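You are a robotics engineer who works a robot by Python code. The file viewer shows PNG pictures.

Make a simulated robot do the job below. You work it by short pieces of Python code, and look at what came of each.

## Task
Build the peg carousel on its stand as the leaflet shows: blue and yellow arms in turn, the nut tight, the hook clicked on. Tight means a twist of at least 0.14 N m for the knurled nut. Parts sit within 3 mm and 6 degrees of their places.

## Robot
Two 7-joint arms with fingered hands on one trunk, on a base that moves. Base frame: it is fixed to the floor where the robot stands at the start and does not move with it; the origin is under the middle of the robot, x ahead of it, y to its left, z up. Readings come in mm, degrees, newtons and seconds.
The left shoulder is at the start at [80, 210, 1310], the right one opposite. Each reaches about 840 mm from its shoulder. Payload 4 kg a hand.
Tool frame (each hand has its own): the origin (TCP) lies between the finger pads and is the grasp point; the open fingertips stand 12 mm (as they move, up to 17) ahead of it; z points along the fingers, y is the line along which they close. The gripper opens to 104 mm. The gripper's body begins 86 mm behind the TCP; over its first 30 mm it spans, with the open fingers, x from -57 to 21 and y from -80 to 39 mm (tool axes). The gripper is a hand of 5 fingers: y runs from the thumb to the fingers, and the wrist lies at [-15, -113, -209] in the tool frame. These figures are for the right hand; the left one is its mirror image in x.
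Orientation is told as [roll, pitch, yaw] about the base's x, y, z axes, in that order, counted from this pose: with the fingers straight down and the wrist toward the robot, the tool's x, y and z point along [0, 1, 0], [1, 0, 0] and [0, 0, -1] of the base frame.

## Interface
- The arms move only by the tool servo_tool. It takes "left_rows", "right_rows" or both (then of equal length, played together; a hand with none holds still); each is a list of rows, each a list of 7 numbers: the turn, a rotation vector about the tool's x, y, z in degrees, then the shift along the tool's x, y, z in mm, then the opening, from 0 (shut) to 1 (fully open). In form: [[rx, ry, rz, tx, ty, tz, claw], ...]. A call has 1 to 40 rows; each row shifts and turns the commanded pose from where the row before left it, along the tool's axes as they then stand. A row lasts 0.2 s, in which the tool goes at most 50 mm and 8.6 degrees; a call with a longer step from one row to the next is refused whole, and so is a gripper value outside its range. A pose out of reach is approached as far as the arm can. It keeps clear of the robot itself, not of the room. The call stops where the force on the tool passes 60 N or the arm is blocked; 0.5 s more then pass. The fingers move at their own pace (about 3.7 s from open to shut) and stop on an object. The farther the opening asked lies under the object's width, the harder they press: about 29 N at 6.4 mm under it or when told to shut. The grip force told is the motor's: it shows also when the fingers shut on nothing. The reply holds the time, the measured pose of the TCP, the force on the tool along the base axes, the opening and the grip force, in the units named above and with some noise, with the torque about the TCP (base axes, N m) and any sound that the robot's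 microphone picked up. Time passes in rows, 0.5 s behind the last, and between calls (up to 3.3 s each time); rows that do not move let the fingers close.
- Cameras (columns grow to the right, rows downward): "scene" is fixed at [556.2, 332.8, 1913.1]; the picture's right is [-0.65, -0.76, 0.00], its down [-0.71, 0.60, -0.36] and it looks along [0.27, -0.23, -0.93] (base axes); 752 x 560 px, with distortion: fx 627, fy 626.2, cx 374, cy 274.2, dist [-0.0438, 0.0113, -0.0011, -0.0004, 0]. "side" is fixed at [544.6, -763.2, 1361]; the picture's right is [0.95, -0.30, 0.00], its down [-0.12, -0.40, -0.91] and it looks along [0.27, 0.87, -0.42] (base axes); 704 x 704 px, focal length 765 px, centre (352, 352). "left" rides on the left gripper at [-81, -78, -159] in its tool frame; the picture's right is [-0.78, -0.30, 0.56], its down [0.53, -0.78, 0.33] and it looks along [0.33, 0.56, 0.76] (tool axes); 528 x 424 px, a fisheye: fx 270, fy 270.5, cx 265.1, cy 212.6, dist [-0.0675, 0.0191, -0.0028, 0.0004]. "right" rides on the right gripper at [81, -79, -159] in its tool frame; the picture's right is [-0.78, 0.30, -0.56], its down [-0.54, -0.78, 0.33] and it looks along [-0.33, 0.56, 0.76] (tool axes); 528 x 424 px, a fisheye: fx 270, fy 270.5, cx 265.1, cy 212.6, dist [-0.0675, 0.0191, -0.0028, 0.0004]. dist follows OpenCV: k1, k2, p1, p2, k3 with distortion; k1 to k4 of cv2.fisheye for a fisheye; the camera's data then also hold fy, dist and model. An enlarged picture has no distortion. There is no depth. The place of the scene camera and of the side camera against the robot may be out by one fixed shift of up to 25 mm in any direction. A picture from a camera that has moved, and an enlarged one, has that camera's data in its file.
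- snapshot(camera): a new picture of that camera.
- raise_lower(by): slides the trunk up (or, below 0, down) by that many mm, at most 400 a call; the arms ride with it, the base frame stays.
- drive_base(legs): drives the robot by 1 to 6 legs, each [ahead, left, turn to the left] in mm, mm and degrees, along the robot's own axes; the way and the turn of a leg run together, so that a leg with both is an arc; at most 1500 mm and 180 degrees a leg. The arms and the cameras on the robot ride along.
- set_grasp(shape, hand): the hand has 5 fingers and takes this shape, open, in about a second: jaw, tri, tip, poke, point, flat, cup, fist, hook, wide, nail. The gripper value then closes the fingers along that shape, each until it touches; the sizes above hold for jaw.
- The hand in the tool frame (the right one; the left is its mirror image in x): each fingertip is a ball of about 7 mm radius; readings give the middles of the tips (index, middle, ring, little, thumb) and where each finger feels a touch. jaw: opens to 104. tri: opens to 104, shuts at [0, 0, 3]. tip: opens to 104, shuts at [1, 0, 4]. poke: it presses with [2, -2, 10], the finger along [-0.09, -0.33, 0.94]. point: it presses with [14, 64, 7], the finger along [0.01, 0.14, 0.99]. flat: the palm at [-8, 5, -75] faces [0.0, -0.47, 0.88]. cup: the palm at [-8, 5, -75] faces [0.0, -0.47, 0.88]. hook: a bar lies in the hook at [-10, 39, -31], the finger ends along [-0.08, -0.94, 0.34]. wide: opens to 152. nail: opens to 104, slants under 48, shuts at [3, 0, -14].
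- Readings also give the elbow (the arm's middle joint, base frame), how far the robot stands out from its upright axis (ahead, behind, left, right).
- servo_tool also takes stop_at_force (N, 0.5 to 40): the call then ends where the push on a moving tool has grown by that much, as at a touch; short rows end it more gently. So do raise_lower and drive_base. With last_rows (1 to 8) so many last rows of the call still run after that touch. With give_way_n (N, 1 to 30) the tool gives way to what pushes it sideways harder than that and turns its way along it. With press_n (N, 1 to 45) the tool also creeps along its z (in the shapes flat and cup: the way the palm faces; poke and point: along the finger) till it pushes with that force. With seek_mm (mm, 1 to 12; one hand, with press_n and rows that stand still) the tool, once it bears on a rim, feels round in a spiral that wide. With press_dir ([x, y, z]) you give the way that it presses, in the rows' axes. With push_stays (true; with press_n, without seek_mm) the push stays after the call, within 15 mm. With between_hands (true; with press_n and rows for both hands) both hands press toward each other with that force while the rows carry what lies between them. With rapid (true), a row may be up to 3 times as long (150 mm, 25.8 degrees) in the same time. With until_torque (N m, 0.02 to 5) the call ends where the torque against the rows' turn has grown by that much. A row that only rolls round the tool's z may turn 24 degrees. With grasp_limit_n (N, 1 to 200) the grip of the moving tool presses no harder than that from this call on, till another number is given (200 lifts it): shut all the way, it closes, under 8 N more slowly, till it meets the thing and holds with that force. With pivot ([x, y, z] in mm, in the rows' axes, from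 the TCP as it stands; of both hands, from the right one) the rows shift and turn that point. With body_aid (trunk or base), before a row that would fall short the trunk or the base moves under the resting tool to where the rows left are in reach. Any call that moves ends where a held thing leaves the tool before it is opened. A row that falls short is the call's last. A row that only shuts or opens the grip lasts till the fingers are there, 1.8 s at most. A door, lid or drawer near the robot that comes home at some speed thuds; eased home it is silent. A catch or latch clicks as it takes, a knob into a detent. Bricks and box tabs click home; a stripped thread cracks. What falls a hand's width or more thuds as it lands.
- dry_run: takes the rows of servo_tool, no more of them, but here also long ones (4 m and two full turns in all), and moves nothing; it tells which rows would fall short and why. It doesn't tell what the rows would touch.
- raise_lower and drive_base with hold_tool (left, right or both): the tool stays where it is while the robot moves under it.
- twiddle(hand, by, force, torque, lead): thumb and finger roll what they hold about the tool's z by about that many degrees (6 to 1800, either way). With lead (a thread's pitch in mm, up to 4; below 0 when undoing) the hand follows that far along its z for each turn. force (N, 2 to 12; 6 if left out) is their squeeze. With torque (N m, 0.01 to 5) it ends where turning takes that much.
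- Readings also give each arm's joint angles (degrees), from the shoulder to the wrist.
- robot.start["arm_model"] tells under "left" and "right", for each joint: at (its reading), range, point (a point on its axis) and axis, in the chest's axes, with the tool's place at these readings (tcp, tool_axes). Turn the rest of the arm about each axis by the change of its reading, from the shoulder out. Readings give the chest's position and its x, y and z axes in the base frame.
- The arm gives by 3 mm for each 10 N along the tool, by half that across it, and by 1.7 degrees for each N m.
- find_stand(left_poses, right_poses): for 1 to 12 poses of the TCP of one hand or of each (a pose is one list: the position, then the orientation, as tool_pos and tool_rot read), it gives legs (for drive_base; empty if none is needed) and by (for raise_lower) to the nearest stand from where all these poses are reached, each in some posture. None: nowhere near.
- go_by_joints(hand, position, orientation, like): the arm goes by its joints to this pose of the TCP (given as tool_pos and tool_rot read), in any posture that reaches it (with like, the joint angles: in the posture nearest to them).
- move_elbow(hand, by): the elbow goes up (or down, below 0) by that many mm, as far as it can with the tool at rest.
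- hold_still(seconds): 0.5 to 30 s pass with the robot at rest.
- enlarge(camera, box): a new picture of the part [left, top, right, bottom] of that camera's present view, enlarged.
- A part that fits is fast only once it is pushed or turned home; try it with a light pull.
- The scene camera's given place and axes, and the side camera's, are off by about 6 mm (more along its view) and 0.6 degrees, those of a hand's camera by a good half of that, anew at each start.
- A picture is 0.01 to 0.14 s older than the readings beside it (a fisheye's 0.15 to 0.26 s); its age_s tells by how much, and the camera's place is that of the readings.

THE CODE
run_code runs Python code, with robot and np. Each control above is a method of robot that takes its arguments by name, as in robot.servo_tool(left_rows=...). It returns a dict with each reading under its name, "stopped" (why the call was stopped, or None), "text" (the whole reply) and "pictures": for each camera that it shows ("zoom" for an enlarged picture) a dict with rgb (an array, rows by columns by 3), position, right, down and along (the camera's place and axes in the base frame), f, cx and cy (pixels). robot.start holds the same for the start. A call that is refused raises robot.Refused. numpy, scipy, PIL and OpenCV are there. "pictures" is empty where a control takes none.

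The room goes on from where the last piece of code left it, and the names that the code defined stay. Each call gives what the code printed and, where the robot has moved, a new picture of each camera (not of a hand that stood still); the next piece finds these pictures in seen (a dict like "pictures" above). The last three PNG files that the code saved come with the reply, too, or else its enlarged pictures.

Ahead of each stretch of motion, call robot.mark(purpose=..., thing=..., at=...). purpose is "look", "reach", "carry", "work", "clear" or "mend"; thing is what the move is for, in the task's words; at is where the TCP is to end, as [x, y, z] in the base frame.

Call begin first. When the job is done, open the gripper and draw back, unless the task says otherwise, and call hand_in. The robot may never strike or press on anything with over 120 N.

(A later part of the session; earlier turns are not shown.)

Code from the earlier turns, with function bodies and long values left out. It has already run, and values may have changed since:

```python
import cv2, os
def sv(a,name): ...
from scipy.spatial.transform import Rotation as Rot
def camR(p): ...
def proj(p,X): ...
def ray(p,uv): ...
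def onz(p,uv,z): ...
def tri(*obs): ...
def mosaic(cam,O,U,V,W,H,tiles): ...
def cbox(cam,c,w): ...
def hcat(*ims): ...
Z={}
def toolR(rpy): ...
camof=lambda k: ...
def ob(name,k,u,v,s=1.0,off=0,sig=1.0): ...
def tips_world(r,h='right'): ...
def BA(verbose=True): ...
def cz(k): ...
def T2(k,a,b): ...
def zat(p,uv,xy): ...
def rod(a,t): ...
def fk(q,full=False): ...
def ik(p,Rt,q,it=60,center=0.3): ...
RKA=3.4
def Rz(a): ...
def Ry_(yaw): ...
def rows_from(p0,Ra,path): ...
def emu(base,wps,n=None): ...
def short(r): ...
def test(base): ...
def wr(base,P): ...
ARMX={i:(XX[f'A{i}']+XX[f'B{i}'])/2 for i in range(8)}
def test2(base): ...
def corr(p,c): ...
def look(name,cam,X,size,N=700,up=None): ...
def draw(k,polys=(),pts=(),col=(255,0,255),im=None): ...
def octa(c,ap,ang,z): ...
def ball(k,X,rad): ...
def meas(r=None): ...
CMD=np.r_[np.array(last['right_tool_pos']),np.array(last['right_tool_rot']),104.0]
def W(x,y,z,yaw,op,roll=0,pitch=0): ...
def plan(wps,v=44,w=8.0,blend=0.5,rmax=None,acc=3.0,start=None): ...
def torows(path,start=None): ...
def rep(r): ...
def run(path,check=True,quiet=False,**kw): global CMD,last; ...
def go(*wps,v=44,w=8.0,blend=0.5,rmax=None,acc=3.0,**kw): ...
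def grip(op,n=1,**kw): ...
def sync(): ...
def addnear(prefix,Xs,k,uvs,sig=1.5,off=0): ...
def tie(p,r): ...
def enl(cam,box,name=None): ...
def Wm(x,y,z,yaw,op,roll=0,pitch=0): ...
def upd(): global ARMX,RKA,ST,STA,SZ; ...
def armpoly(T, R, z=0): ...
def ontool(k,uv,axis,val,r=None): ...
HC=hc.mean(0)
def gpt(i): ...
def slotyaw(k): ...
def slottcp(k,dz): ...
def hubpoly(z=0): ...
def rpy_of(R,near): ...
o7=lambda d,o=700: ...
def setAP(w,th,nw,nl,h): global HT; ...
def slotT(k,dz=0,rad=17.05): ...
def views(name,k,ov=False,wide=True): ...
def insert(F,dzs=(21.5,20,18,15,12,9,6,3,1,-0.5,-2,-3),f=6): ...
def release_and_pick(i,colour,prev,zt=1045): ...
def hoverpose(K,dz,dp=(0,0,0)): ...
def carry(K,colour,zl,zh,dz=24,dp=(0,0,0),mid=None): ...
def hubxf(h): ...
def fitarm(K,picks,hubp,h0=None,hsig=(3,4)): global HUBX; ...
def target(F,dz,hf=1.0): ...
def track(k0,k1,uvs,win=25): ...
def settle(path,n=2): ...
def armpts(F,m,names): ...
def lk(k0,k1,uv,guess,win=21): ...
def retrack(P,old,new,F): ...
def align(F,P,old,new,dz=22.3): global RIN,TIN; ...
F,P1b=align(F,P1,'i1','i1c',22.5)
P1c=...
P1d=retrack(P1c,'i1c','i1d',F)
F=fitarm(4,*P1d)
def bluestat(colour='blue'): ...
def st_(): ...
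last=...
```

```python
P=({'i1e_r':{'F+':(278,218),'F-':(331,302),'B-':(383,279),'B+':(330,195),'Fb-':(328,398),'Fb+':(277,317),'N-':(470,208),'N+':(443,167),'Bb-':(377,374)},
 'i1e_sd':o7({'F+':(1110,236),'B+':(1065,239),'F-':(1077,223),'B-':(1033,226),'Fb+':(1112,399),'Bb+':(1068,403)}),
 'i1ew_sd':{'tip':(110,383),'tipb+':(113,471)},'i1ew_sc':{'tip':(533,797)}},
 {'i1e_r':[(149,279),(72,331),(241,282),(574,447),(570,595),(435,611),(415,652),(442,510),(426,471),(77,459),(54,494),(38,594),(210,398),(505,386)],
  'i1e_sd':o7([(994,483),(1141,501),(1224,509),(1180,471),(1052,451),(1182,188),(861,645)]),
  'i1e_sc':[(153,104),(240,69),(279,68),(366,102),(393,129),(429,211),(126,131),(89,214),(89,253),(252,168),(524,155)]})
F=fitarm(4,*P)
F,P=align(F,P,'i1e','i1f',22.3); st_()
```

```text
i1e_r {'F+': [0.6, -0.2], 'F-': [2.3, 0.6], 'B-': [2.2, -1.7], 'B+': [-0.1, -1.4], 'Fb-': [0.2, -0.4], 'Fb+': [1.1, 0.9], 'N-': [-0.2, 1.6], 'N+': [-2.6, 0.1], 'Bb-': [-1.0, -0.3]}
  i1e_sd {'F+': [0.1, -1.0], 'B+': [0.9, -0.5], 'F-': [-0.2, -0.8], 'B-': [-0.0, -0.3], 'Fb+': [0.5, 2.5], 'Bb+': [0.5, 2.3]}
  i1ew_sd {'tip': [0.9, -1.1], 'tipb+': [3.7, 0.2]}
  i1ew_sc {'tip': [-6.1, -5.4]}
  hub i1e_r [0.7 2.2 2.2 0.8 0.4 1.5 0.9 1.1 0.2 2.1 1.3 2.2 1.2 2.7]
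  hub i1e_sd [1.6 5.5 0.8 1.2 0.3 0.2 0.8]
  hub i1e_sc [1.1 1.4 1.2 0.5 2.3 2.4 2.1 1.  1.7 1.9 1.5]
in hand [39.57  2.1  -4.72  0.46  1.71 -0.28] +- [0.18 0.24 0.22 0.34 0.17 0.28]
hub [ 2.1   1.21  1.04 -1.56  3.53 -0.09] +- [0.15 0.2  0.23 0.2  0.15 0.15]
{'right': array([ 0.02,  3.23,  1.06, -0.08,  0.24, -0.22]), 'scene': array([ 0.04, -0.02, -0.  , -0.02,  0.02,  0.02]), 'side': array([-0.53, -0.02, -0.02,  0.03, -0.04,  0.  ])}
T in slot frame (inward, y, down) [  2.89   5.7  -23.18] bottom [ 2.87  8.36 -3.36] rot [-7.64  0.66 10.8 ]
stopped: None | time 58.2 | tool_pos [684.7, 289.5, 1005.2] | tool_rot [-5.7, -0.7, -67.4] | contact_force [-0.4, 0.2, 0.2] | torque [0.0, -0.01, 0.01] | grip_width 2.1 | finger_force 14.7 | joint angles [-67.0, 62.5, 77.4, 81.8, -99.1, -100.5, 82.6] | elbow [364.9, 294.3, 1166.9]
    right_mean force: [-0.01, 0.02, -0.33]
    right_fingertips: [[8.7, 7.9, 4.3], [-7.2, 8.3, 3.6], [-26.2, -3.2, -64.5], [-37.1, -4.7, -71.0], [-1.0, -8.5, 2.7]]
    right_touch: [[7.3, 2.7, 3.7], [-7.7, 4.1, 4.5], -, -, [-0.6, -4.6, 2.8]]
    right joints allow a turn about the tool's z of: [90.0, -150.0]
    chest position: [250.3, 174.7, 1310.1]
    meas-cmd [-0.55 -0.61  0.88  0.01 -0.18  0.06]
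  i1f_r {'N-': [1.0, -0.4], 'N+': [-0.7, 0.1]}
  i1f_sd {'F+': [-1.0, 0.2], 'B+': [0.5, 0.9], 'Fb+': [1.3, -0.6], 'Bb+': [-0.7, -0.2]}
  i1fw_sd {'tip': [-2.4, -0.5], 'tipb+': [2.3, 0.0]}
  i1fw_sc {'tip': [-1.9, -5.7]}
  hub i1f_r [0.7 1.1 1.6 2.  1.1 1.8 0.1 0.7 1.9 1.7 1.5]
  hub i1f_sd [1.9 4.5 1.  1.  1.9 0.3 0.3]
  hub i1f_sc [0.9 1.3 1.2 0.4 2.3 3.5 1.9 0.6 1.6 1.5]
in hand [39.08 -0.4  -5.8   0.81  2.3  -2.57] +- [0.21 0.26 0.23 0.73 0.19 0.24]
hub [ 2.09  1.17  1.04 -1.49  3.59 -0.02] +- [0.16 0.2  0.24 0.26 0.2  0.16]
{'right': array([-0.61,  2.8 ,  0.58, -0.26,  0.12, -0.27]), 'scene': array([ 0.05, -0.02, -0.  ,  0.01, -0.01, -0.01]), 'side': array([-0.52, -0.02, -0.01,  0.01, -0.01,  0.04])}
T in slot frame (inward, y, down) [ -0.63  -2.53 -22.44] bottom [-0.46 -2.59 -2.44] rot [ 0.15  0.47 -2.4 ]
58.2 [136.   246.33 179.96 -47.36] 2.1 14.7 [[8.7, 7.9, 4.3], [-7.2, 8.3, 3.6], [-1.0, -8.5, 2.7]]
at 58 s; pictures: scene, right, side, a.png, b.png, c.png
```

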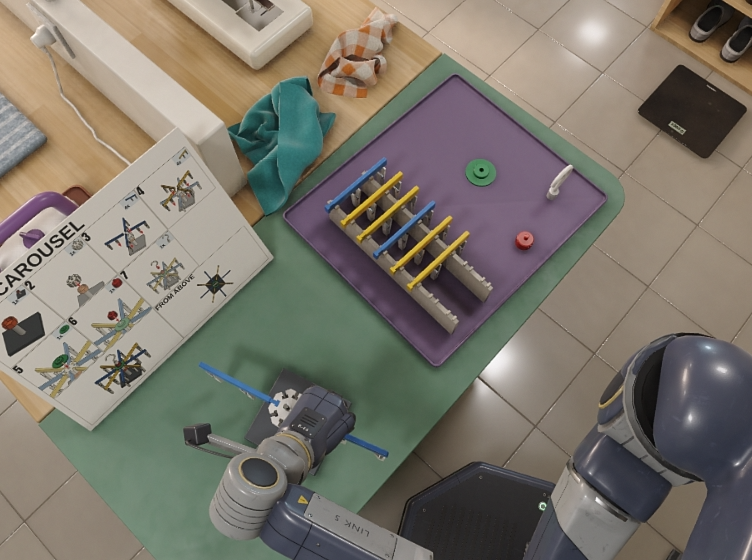

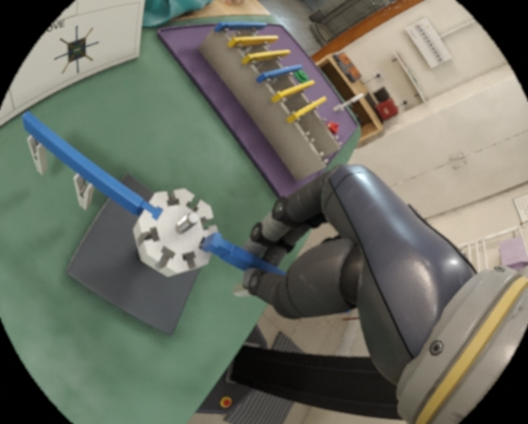

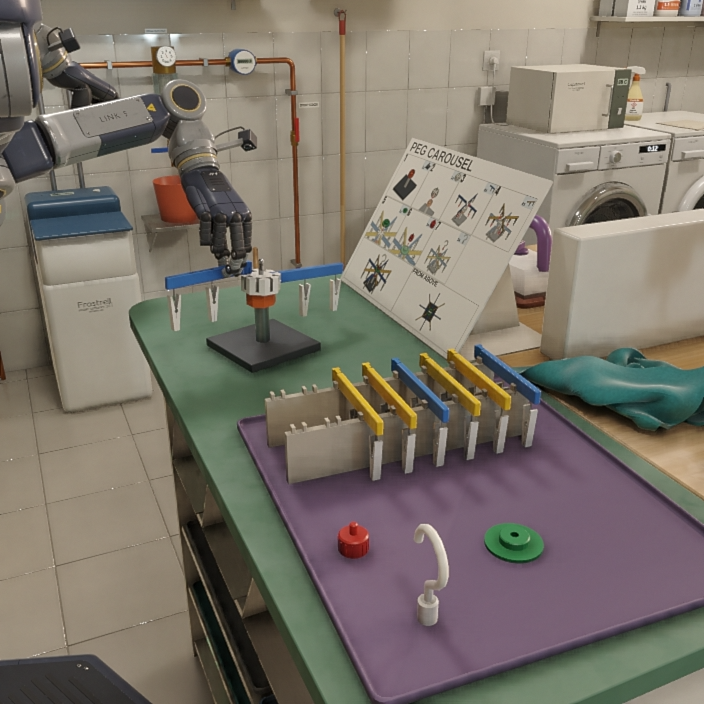

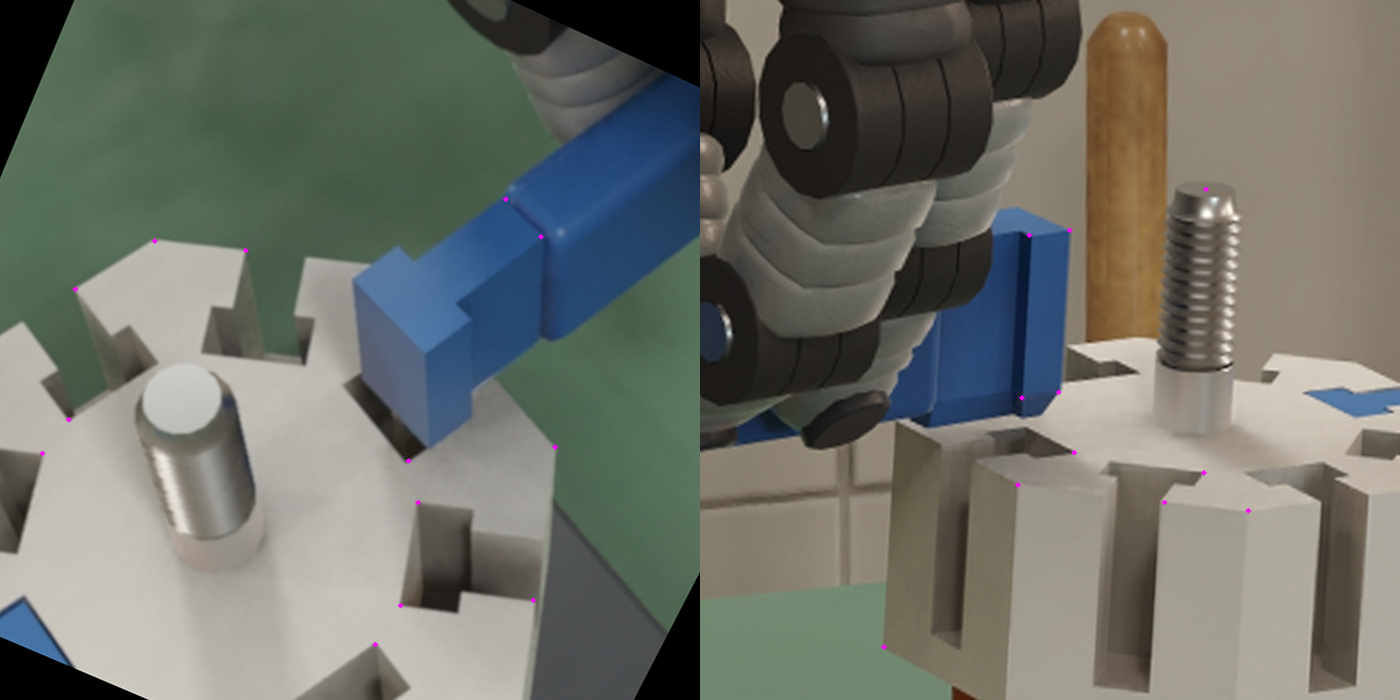

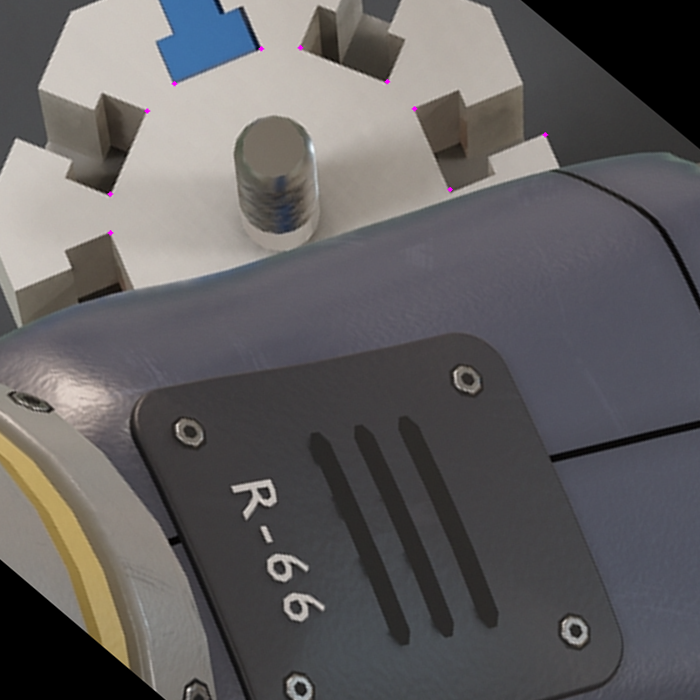

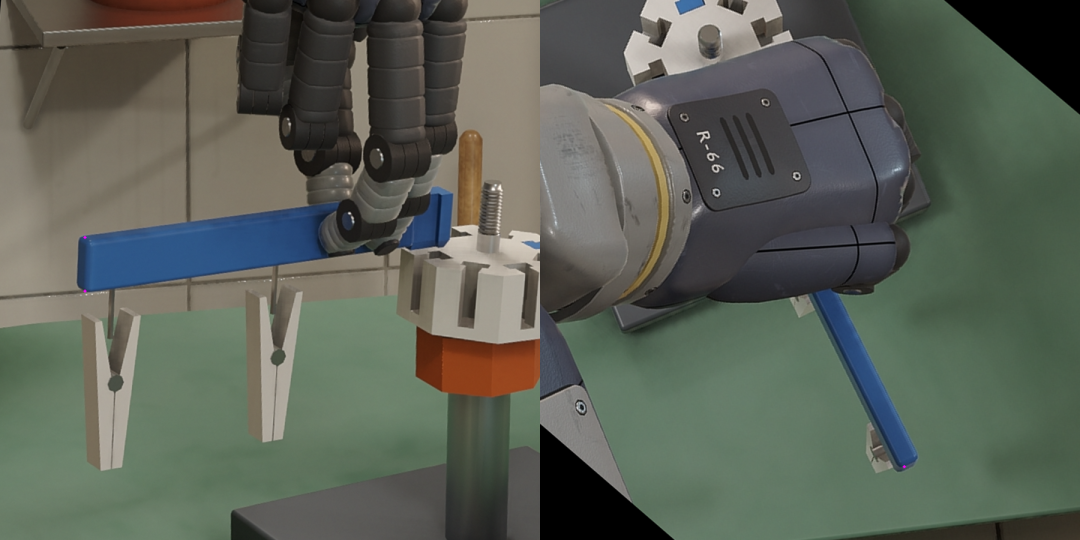

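```python
P[0]['i1f_r'].update({'F+':(354,281),'F-':(427,352),'B-':(470,318),'B+':(398,246),'Fb-':(428,448),'Bb-':(471,414)})
F=fitarm(4,*P)
TIN=F['tin'].copy(); RIN=F['Rin'].copy()
r=insert(F,dzs=(22,21,19.5,18,16,14,12),f=3)
ks=views('i1g',4,wide=False)
```

```text
i1f_r {'N-': [0.7, 0.7], 'N+': [-1.4, 1.3], 'F+': [-0.1, -3.4], 'F-': [-2.9, 0.2], 'B-': [0.6, 0.3], 'B+': [1.9, -1.0], 'Fb-': [0.5, -1.0], 'Bb-': [0.2, 1.2]}
  i1f_sd {'F+': [-1.1, 0.1], 'B+': [0.5, 0.8], 'Fb+': [1.1, -0.6], 'Bb+': [-0.7, -0.2]}
  i1fw_sd {'tip': [-0.7, -0.8], 'tipb+': [4.1, -0.2]}
  i1fw_sc {'tip': [-0.1, -7.2]}
  hub i1f_r [0.8 1.3 1.4 1.7 1.3 1.8 0.2 0.6 1.9 1.5 1.7]
  hub i1f_sd [1.7 4.8 1.1 1.1 1.9 0.4 0.7]
  hub i1f_sc [1.1 1.2 1.3 0.2 2.4 3.6 1.9 0.8 1.5 1.1]
in hand [39.18 -0.62 -5.73  0.63  2.19 -2.84] +- [0.2  0.24 0.22 0.43 0.17 0.19]
hub [ 2.1   1.18  1.02 -1.56  3.57 -0.12] +- [0.15 0.2  0.24 0.26 0.21 0.15]
{'right': array([-0.63,  2.8 ,  0.6 , -0.27,  0.23, -0.13]), 'scene': array([ 0.04, -0.01, -0.01, -0.  , -0.01, -0.02]), 'side': array([-0.51, -0.02, -0.  ,  0.03, -0.01,  0.03])}
T in slot frame (inward, y, down) [ -0.56  -2.69 -22.39] bottom [-0.43 -2.71 -2.39] rot [ 0.04  0.37 -2.77]
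stopped: None | time 59.9 | tool_pos [684.5, 288.2, 995.7] | tool_rot [-6.2, -1.1, -70.2] | contact_force [-0.1, 0.0, 0.3] | torque [-0.01, -0.03, -0.03] | grip_width 2.1 | finger_force 15.0 | joint angles [-65.6, 62.1, 77.8, 79.3, -98.7, -101.6, 85.9] | elbow [370.7, 294.0, 1163.4]
    right_fingertips: [[8.7, 7.9, 4.3], [-7.2, 8.3, 3.6], [-26.2, -3.2, -64.5], [-37.1, -4.7, -71.0], [-1.0, -8.5, 2.7]]
    right_touch: [[7.4, 2.5, 4.0], [-7.5, 3.9, 3.8], -, -, [0.0, -5.2, 2.8]]
    right joints allow a turn about the tool's z of: [90.0, -160.0]
    chest position: [250.4, 174.7, 1310.1]
    meas-cmd [-0.93 -1.12  1.53 -0.12 -0.34  0.02]
at 60 s; pictures: scene, right, side, a.png, b.png
```

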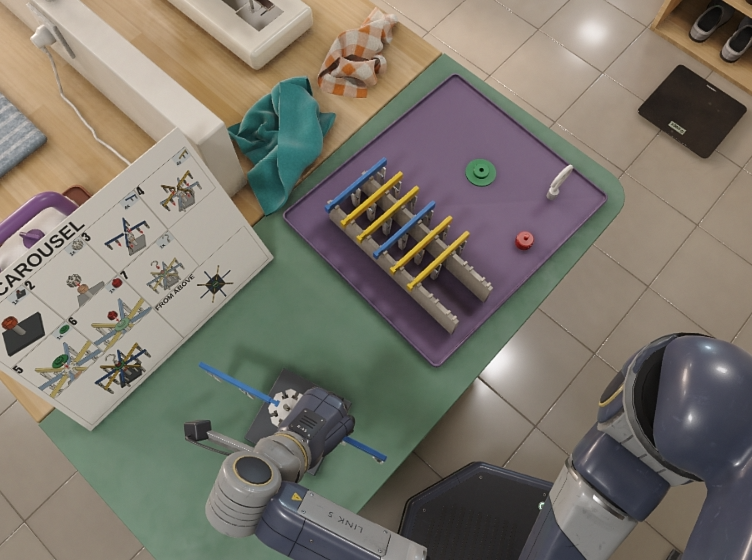

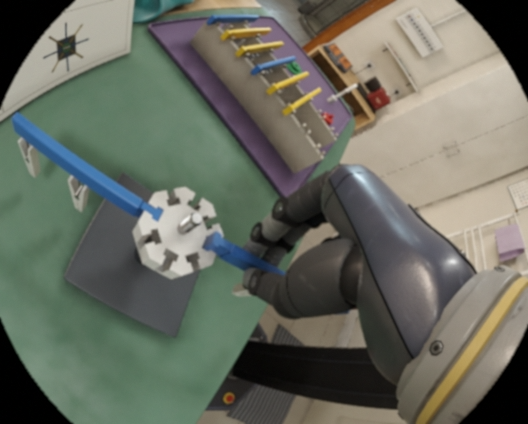

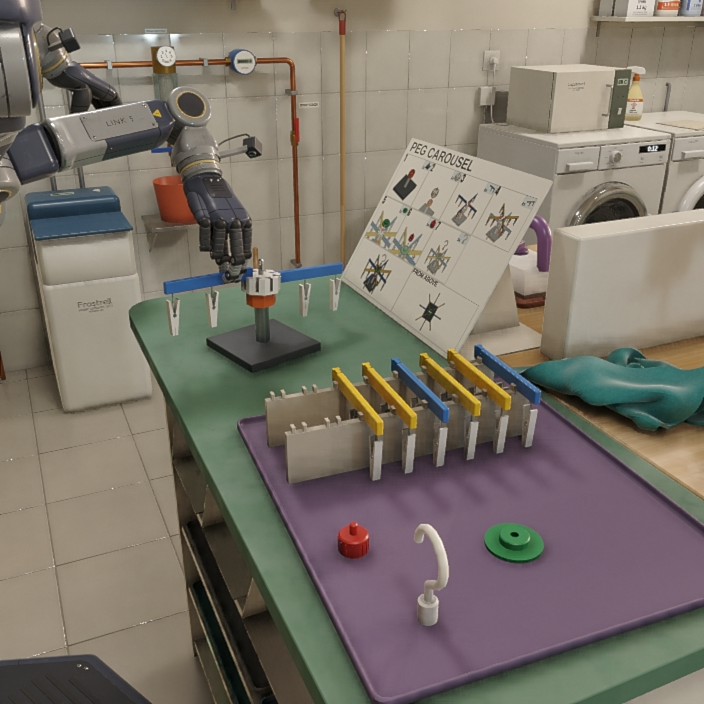

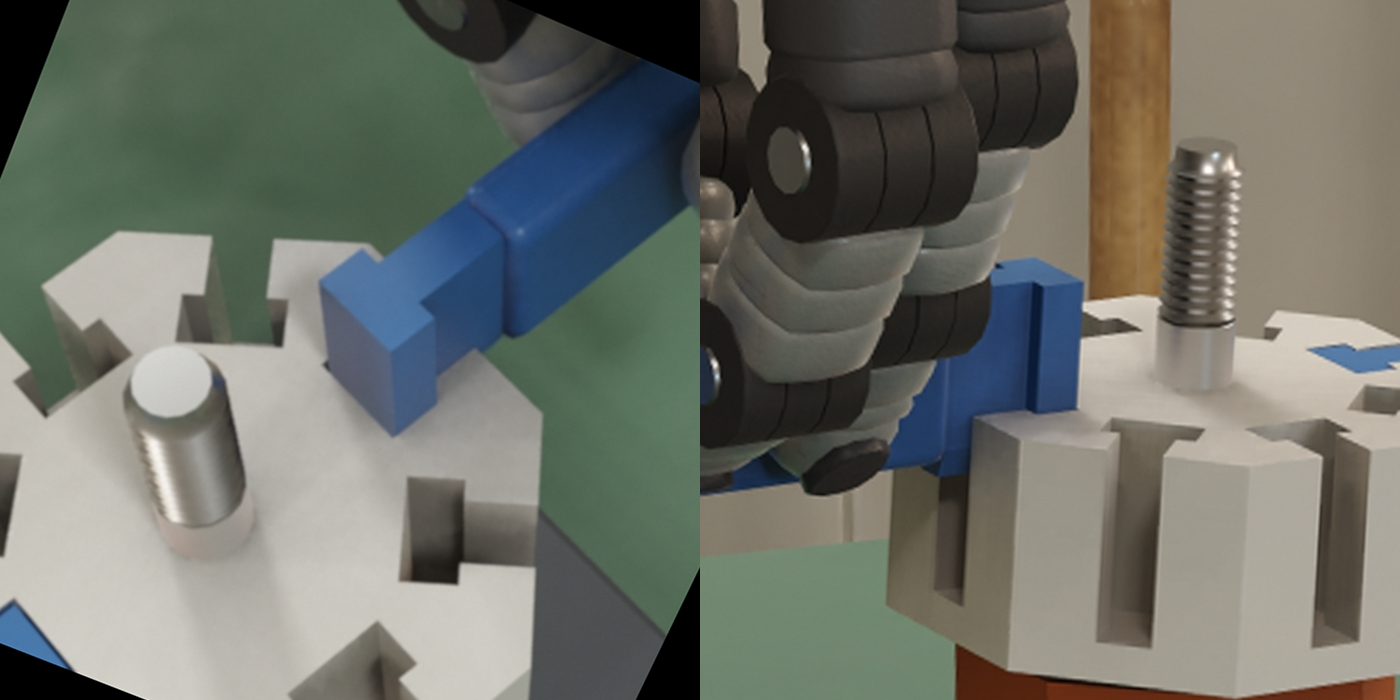

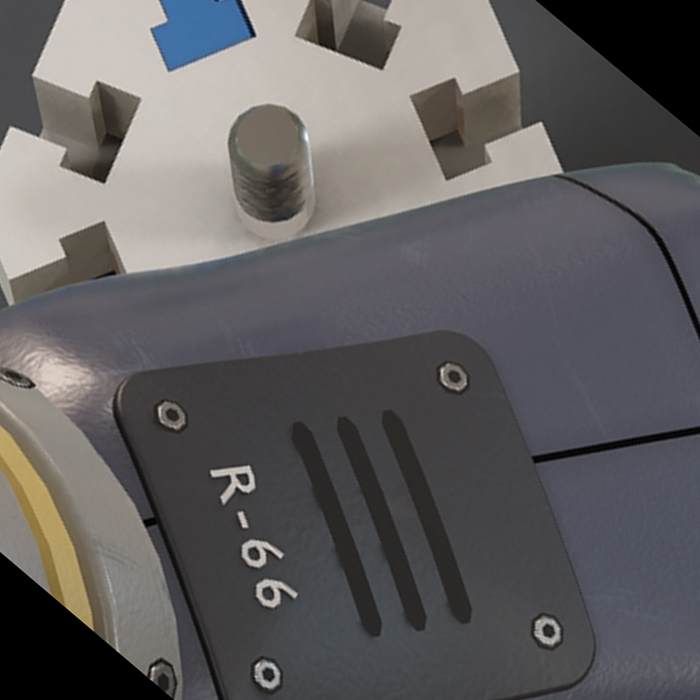

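```python
r=run([target(F,d,h) for d,h in [(10,1),(8,.9),(6,.75),(4,.55),(2,.35),(0.5,.15),(-1,0),(-2,0),(-3,0)]],stop_at_force=6)
ks=views('i1h',4)
```

```text
stopped: None | time 62.3 | tool_pos [681.8, 286.6, 975.8] | tool_rot [-2.1, -0.7, -70.3] | contact_force [0.4, 0.7, 0.0] | torque [0.02, -0.03, -0.01] | grip_width 3.1 | finger_force 15.4 | joint angles [-69.3, 58.4, 79.4, 82.2, -95.0, -98.4, 89.7] | elbow [357.4, 285.2, 1149.5]
    right_fingertips: [[8.7, 7.9, 4.3], [-7.2, 8.3, 3.6], [-26.2, -3.2, -64.5], [-37.1, -4.7, -71.0], [-1.0, -8.5, 2.7]]
    right_touch: [[8.1, 3.6, 4.7], [-8.0, 3.7, 4.2], -, -, [-0.2, -3.2, 3.2]]
    right joints allow a turn about the tool's z of: [90.0, -170.0]
    chest position: [250.3, 174.8, 1310.1]
    meas-cmd [-0.96 -1.17  1.46  0.09 -0.19 -0.14]
at 62 s; pictures: scene, right, side, a.png, b.png, c.png
```

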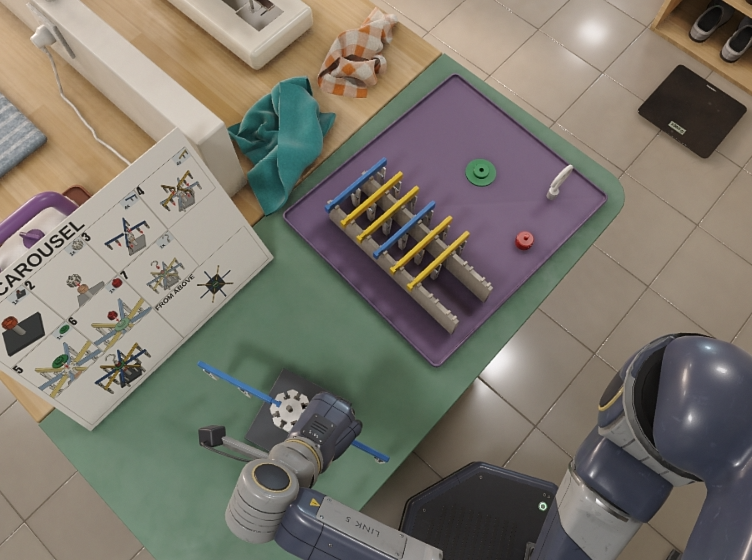

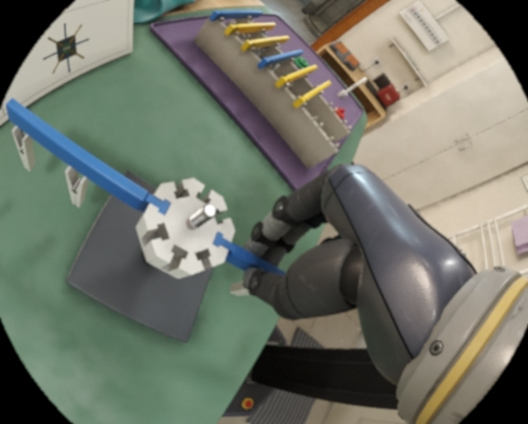

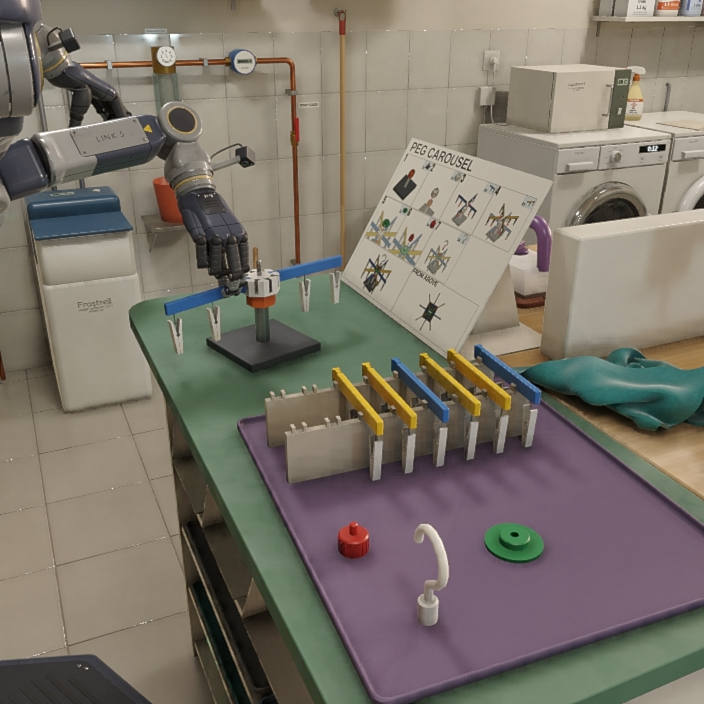

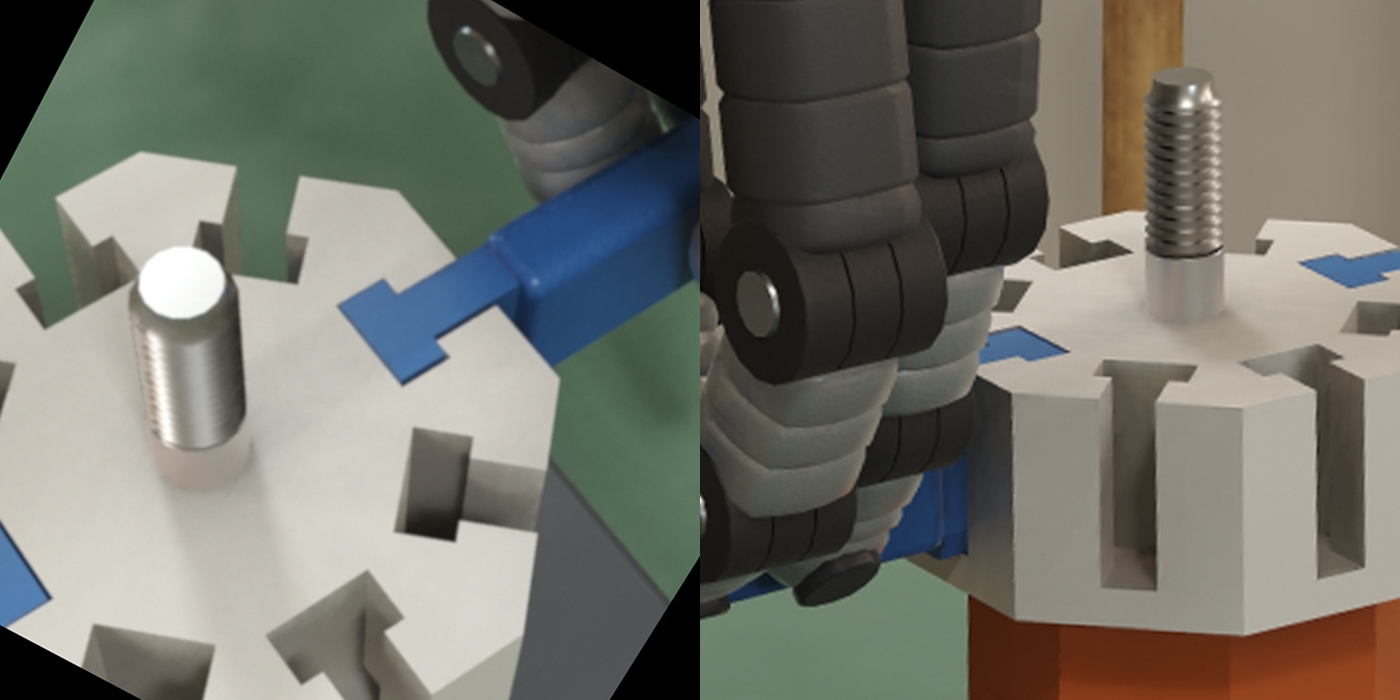

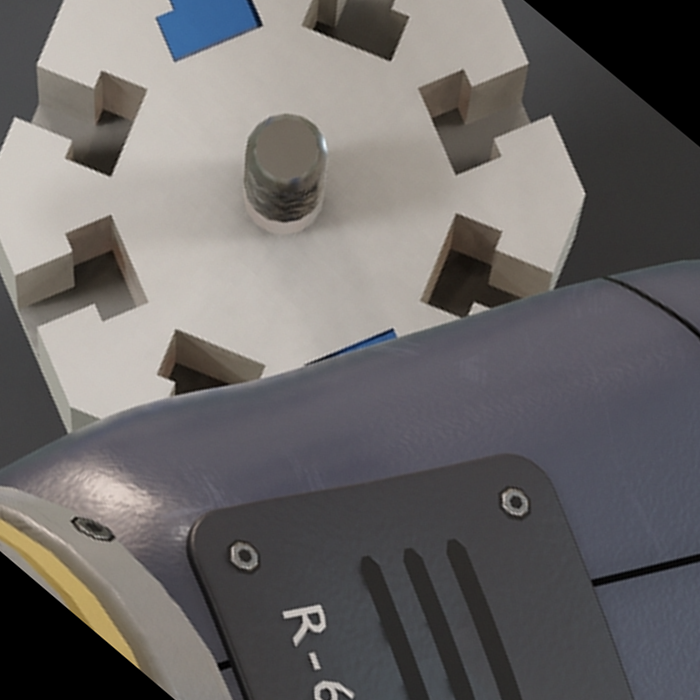

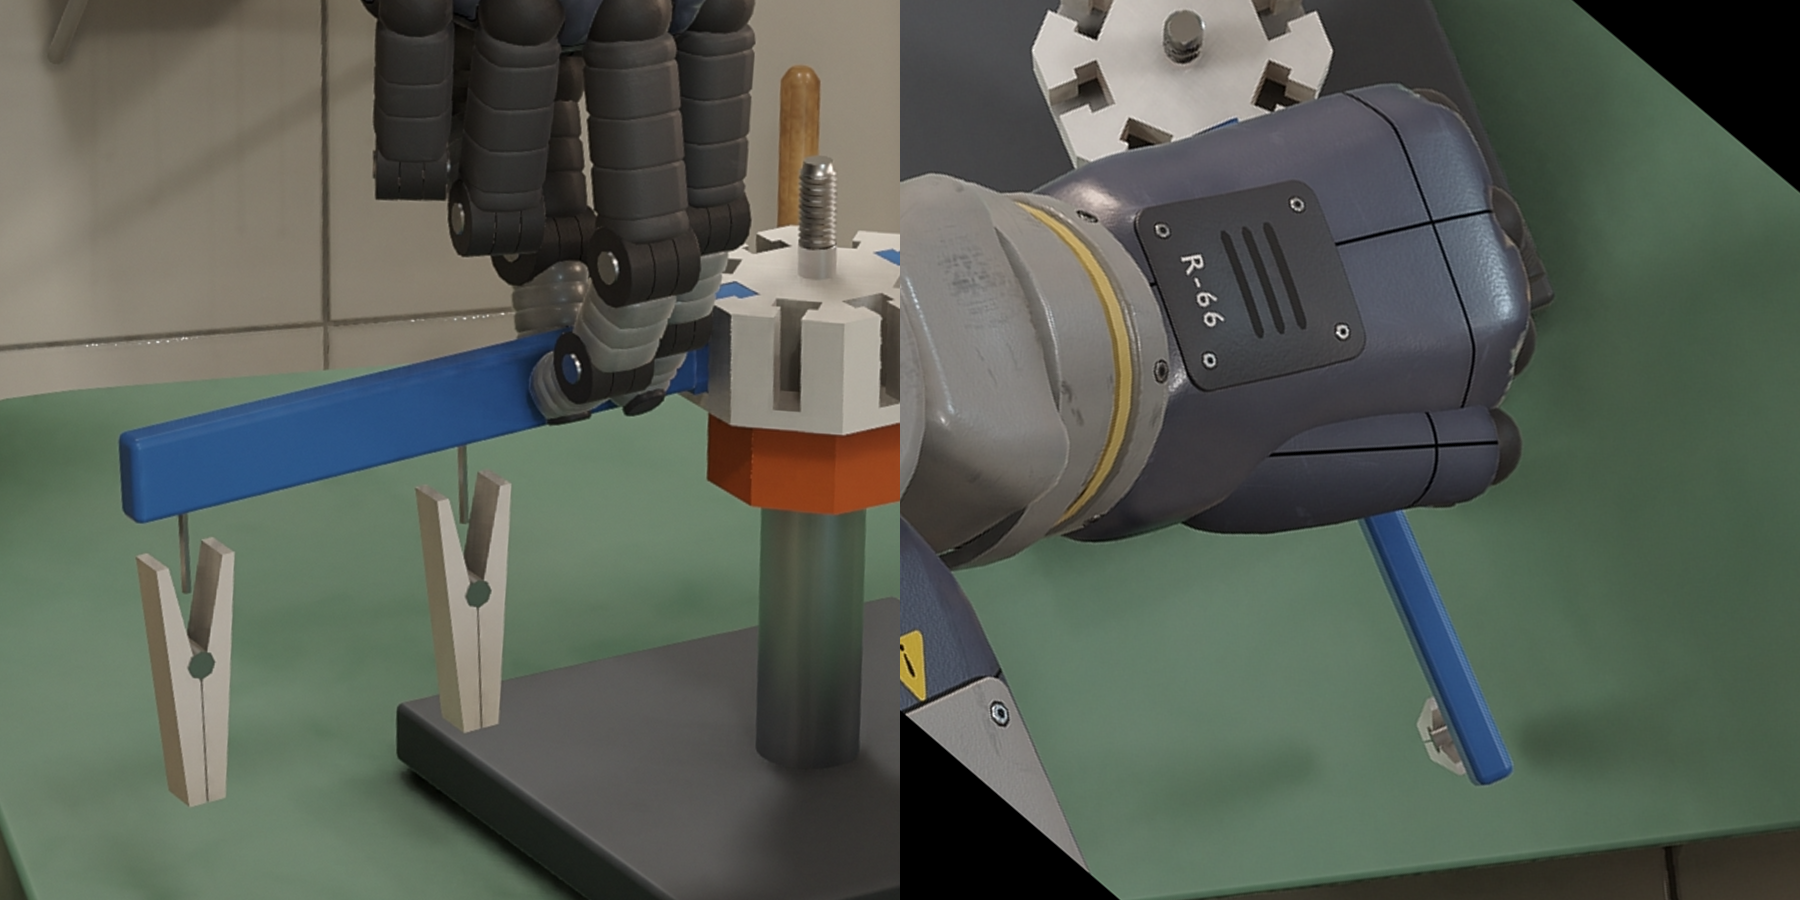

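```python
def release_and_pick(i,colour,prev,zt=1045,mid=None):
    robot.mark(purpose='clear',thing=prev,at=[float(CMD[0]),float(CMD[1]),zt])
    c=CMD.copy(); c[2]+=0.5; c[6]=16
    g=gpt(i)+Ry_(RKA)@[0,-0.2,0]; y=RKA
    up=c.copy(); up[2]=zt+10
    path=plan([up]+(mid or [])+[W(g[0]+0.7,g[1]+0.5,1020,y,13),W(g[0]+0.7,g[1]+0.5,g[2]+20,y,13)],rmax=0.9,start=c)
    print(len(path),short(robot.dry_run(right_rows=torows(path[1::2] if len(path)>40 else path))))
    run([c],check=False,quiet=True)
    if last['right_grip_width']<12: grip(16,quiet=True)
    print('open',last['right_grip_width'],last['right_finger_force'],last['right_contact_force'],last.get('right_touch'))
    robot.mark(purpose='reach',thing=colour+' arm',at=[float(x) for x in g])
    run(path,quiet=True)
    assert not last['stopped'], last['text']
    off=(meas()-CMD[:6])[:3]; print('off',off); assert abs(off).max()<3.5
    r=go(W(*(g-off),y,13),v=10,acc=2,stop_at_force=5)
    print('arm in tool',(ARMX[i]-meas()[:3])@toolR(meas()[3:]))
    assert not r['stopped'] and np.linalg.norm(r['right_contact_force'])<4
    r=grip(0,n=2,grasp_limit_n=15)
    ks=[look(f'p{i}','right',g+[0,15,0],100),look(f'p{i}','side',g,80)]
    sv(hcat(*[draw(k,[armpoly(ARMX[i],Ry_(RKA))]) for k in ks]),'a.png')
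    ks=[look(f'h{i}','scene',HC,80),look(f'h{i}','side',HC,340)]
    sv(hcat(draw(ks[0],[],hubpoly()),draw(ks[1])),'b.png')
release_and_pick(4,'blue','blue arm')
```

```text
15 ok
open 15.7 0.1 [-1.5, -0.4, 0.1] None
off [ 1.2  -2.38  0.67]
stopped: None | time 69.6 | tool_pos [853.6, 6.3, 942.8] | tool_rot [0.1, 0.0, 3.6] | contact_force [-0.4, 0.3, -0.2] | torque [0.01, 0.0, 0.01] | grip_width 14.5 | finger_force 0.1 | joint angles [-16.1, 43.5, 88.2, 100.7, -15.2, -75.4, -52.0] | elbow [547.4, 210.2, 1089.3]
    right_fingertips: [[8.8, 14.1, 3.7], [-8.7, 14.2, 3.9], [-25.2, -6.9, -55.6], [-37.6, -8.1, -61.6], [-0.3, -15.4, 3.0]]
    right joints allow a turn about the tool's z of: [190.0, -80.0]
    chest position: [250.2, 172.2, 1310.1]
    meas-cmd [-0.61 -1.05  2.03  0.1   0.    0.33]
arm in tool [36.57  2.13 -3.57]
stopped: None | time 71.1 | tool_pos [855.2, 6.3, 940.4] | tool_rot [0.1, 0.0, 3.6] | contact_force [1.8, -0.6, -0.6] | torque [0.0, -0.05, 0.01] | grip_width 4.9 | finger_force 14.9 | joint angles [-16.0, 43.5, 88.2, 100.6, -15.1, -75.4, -52.1] | elbow [550.7, 208.6, 1089.0]
    right_mean force: [1.39, 0.01, 0.32]
    right_fingertips: [[7.9, 10.2, 3.5], [-9.2, 10.3, 4.0], [-25.5, -7.5, -61.6], [-35.9, -6.9, -66.3], [-0.6, -8.2, 1.8]]
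    right_touch: [[7.8, 4.8, 3.3], [-9.2, 4.6, 4.5], -, -, [0.4, -3.0, 3.1]]
    right joints allow a turn about the tool's z of: [190.0, -80.0]
    chest position: [250.8, 172.3, 1310.1]
    meas-cmd [ 0.99 -1.05 -0.37  0.1   0.    0.33]
at 71 s; pictures: scene, right, side, a.png, b.png
```

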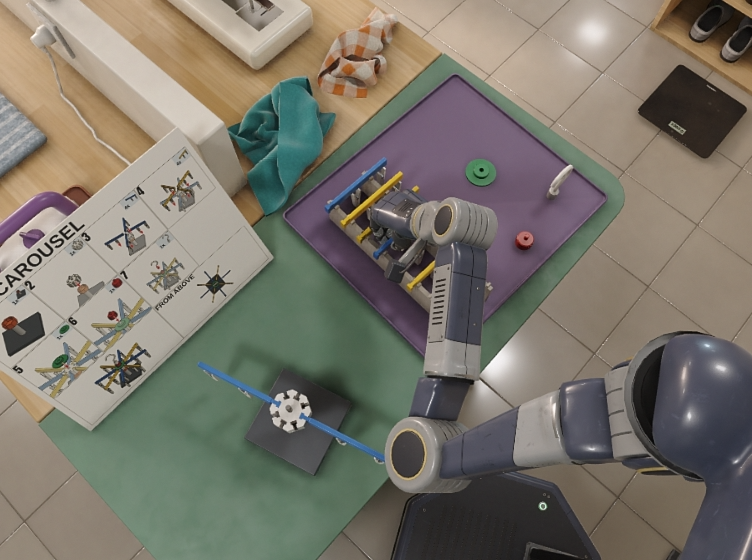

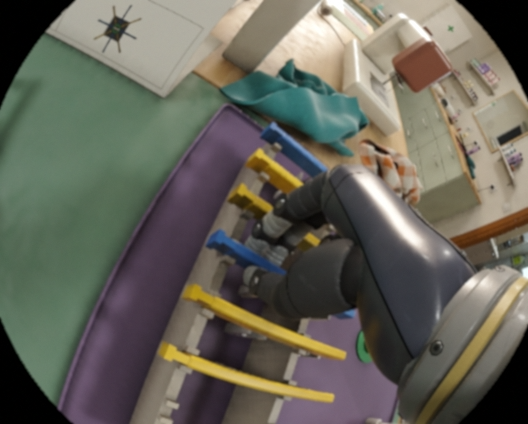

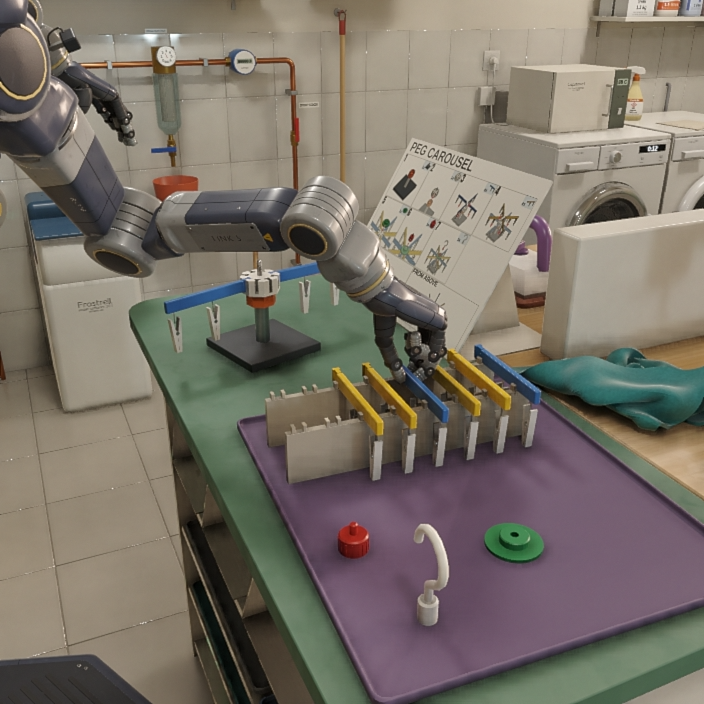

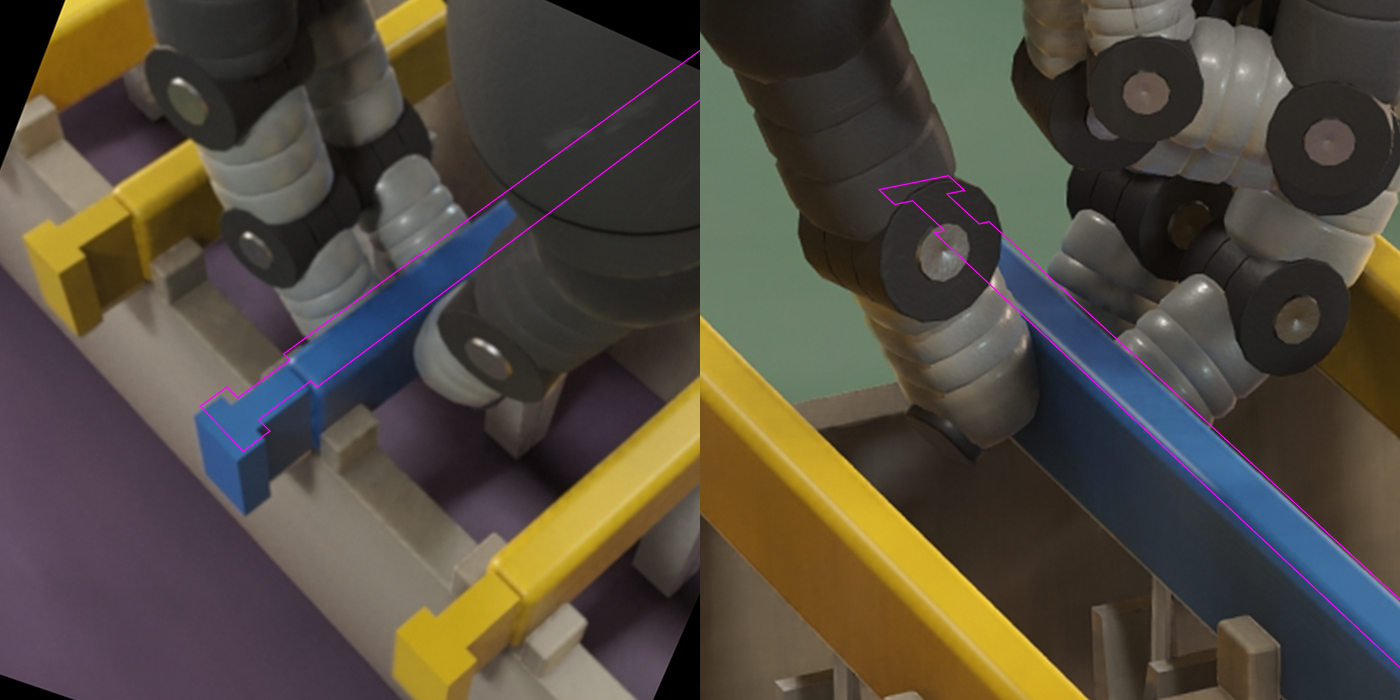

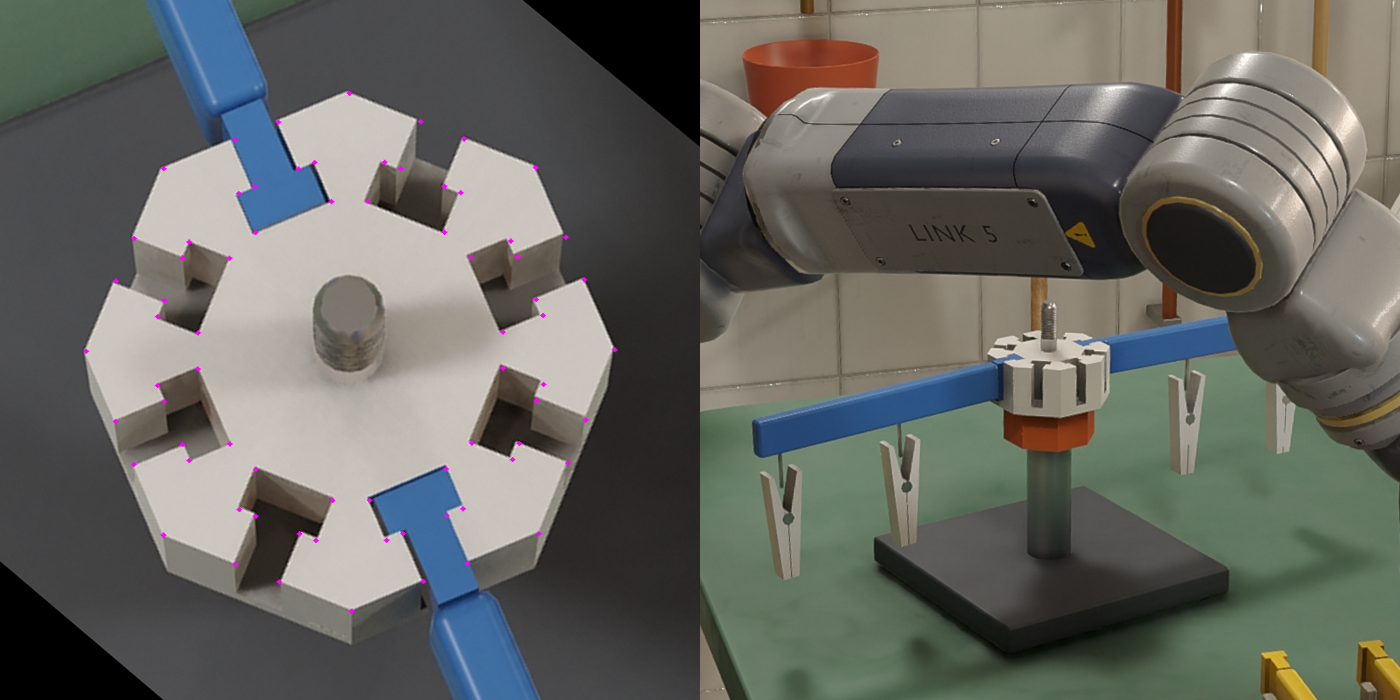

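```python
HUBX=np.zeros(6); TIN=np.array([38.5,-2.0,-6.5]); RIN=Rot.from_rotvec(np.radians([1.5,2,-2.5])).as_matrix()
def carry(K,colour,zl,zh,dz=24,dp=(0,0,0),mid=None):
    h=hoverpose(K,dz,dp); c=CMD.copy(); c[2]=zl; a=h.copy(); a[2]=zh
    robot.mark(purpose='carry',thing=colour+' arm',at=[float(x) for x in hoverpose(K,0)[:3]])
    path=settle(plan([c]+(mid or [])+[a,h],rmax=0.8),1); print(len(path))
    return run(path)
K=2
r=carry(K,'blue',1070,1082,dz=24)
ks=views('i2',K)
```

```text
33
stopped: None | time 78.7 | tool_pos [712.8, 359.0, 999.7] | tool_rot [-2.0, -1.5, -159.9] | contact_force [-0.5, -0.3, -0.6] | torque [0.01, -0.03, -0.04] | grip_width 3.5 | finger_force 15.6 | joint angles [-22.8, 96.7, 144.0, 42.8, -131.6, -100.3, -172.9] | elbow [586.1, 290.7, 1360.9]
    right_fingertips: [[8.4, 8.7, 3.7], [-8.0, 8.6, 3.4], [-24.2, -5.9, -65.1], [-36.4, -5.7, -69.7], [1.3, -8.2, 3.1]]
    right_touch: [[8.5, 4.9, 4.2], [-8.3, 5.1, 3.6], -, -, [1.1, -2.9, 2.8]]
    right joints allow a turn about the tool's z of: [80.0, 0.0]
    chest position: [250.7, 175.3, 1309.1]
    meas-cmd [-0.44 -0.77 -0.43 -0.03  0.04 -0.16]
at 79 s; pictures: scene, right, side, a.png, b.png, c.png
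```

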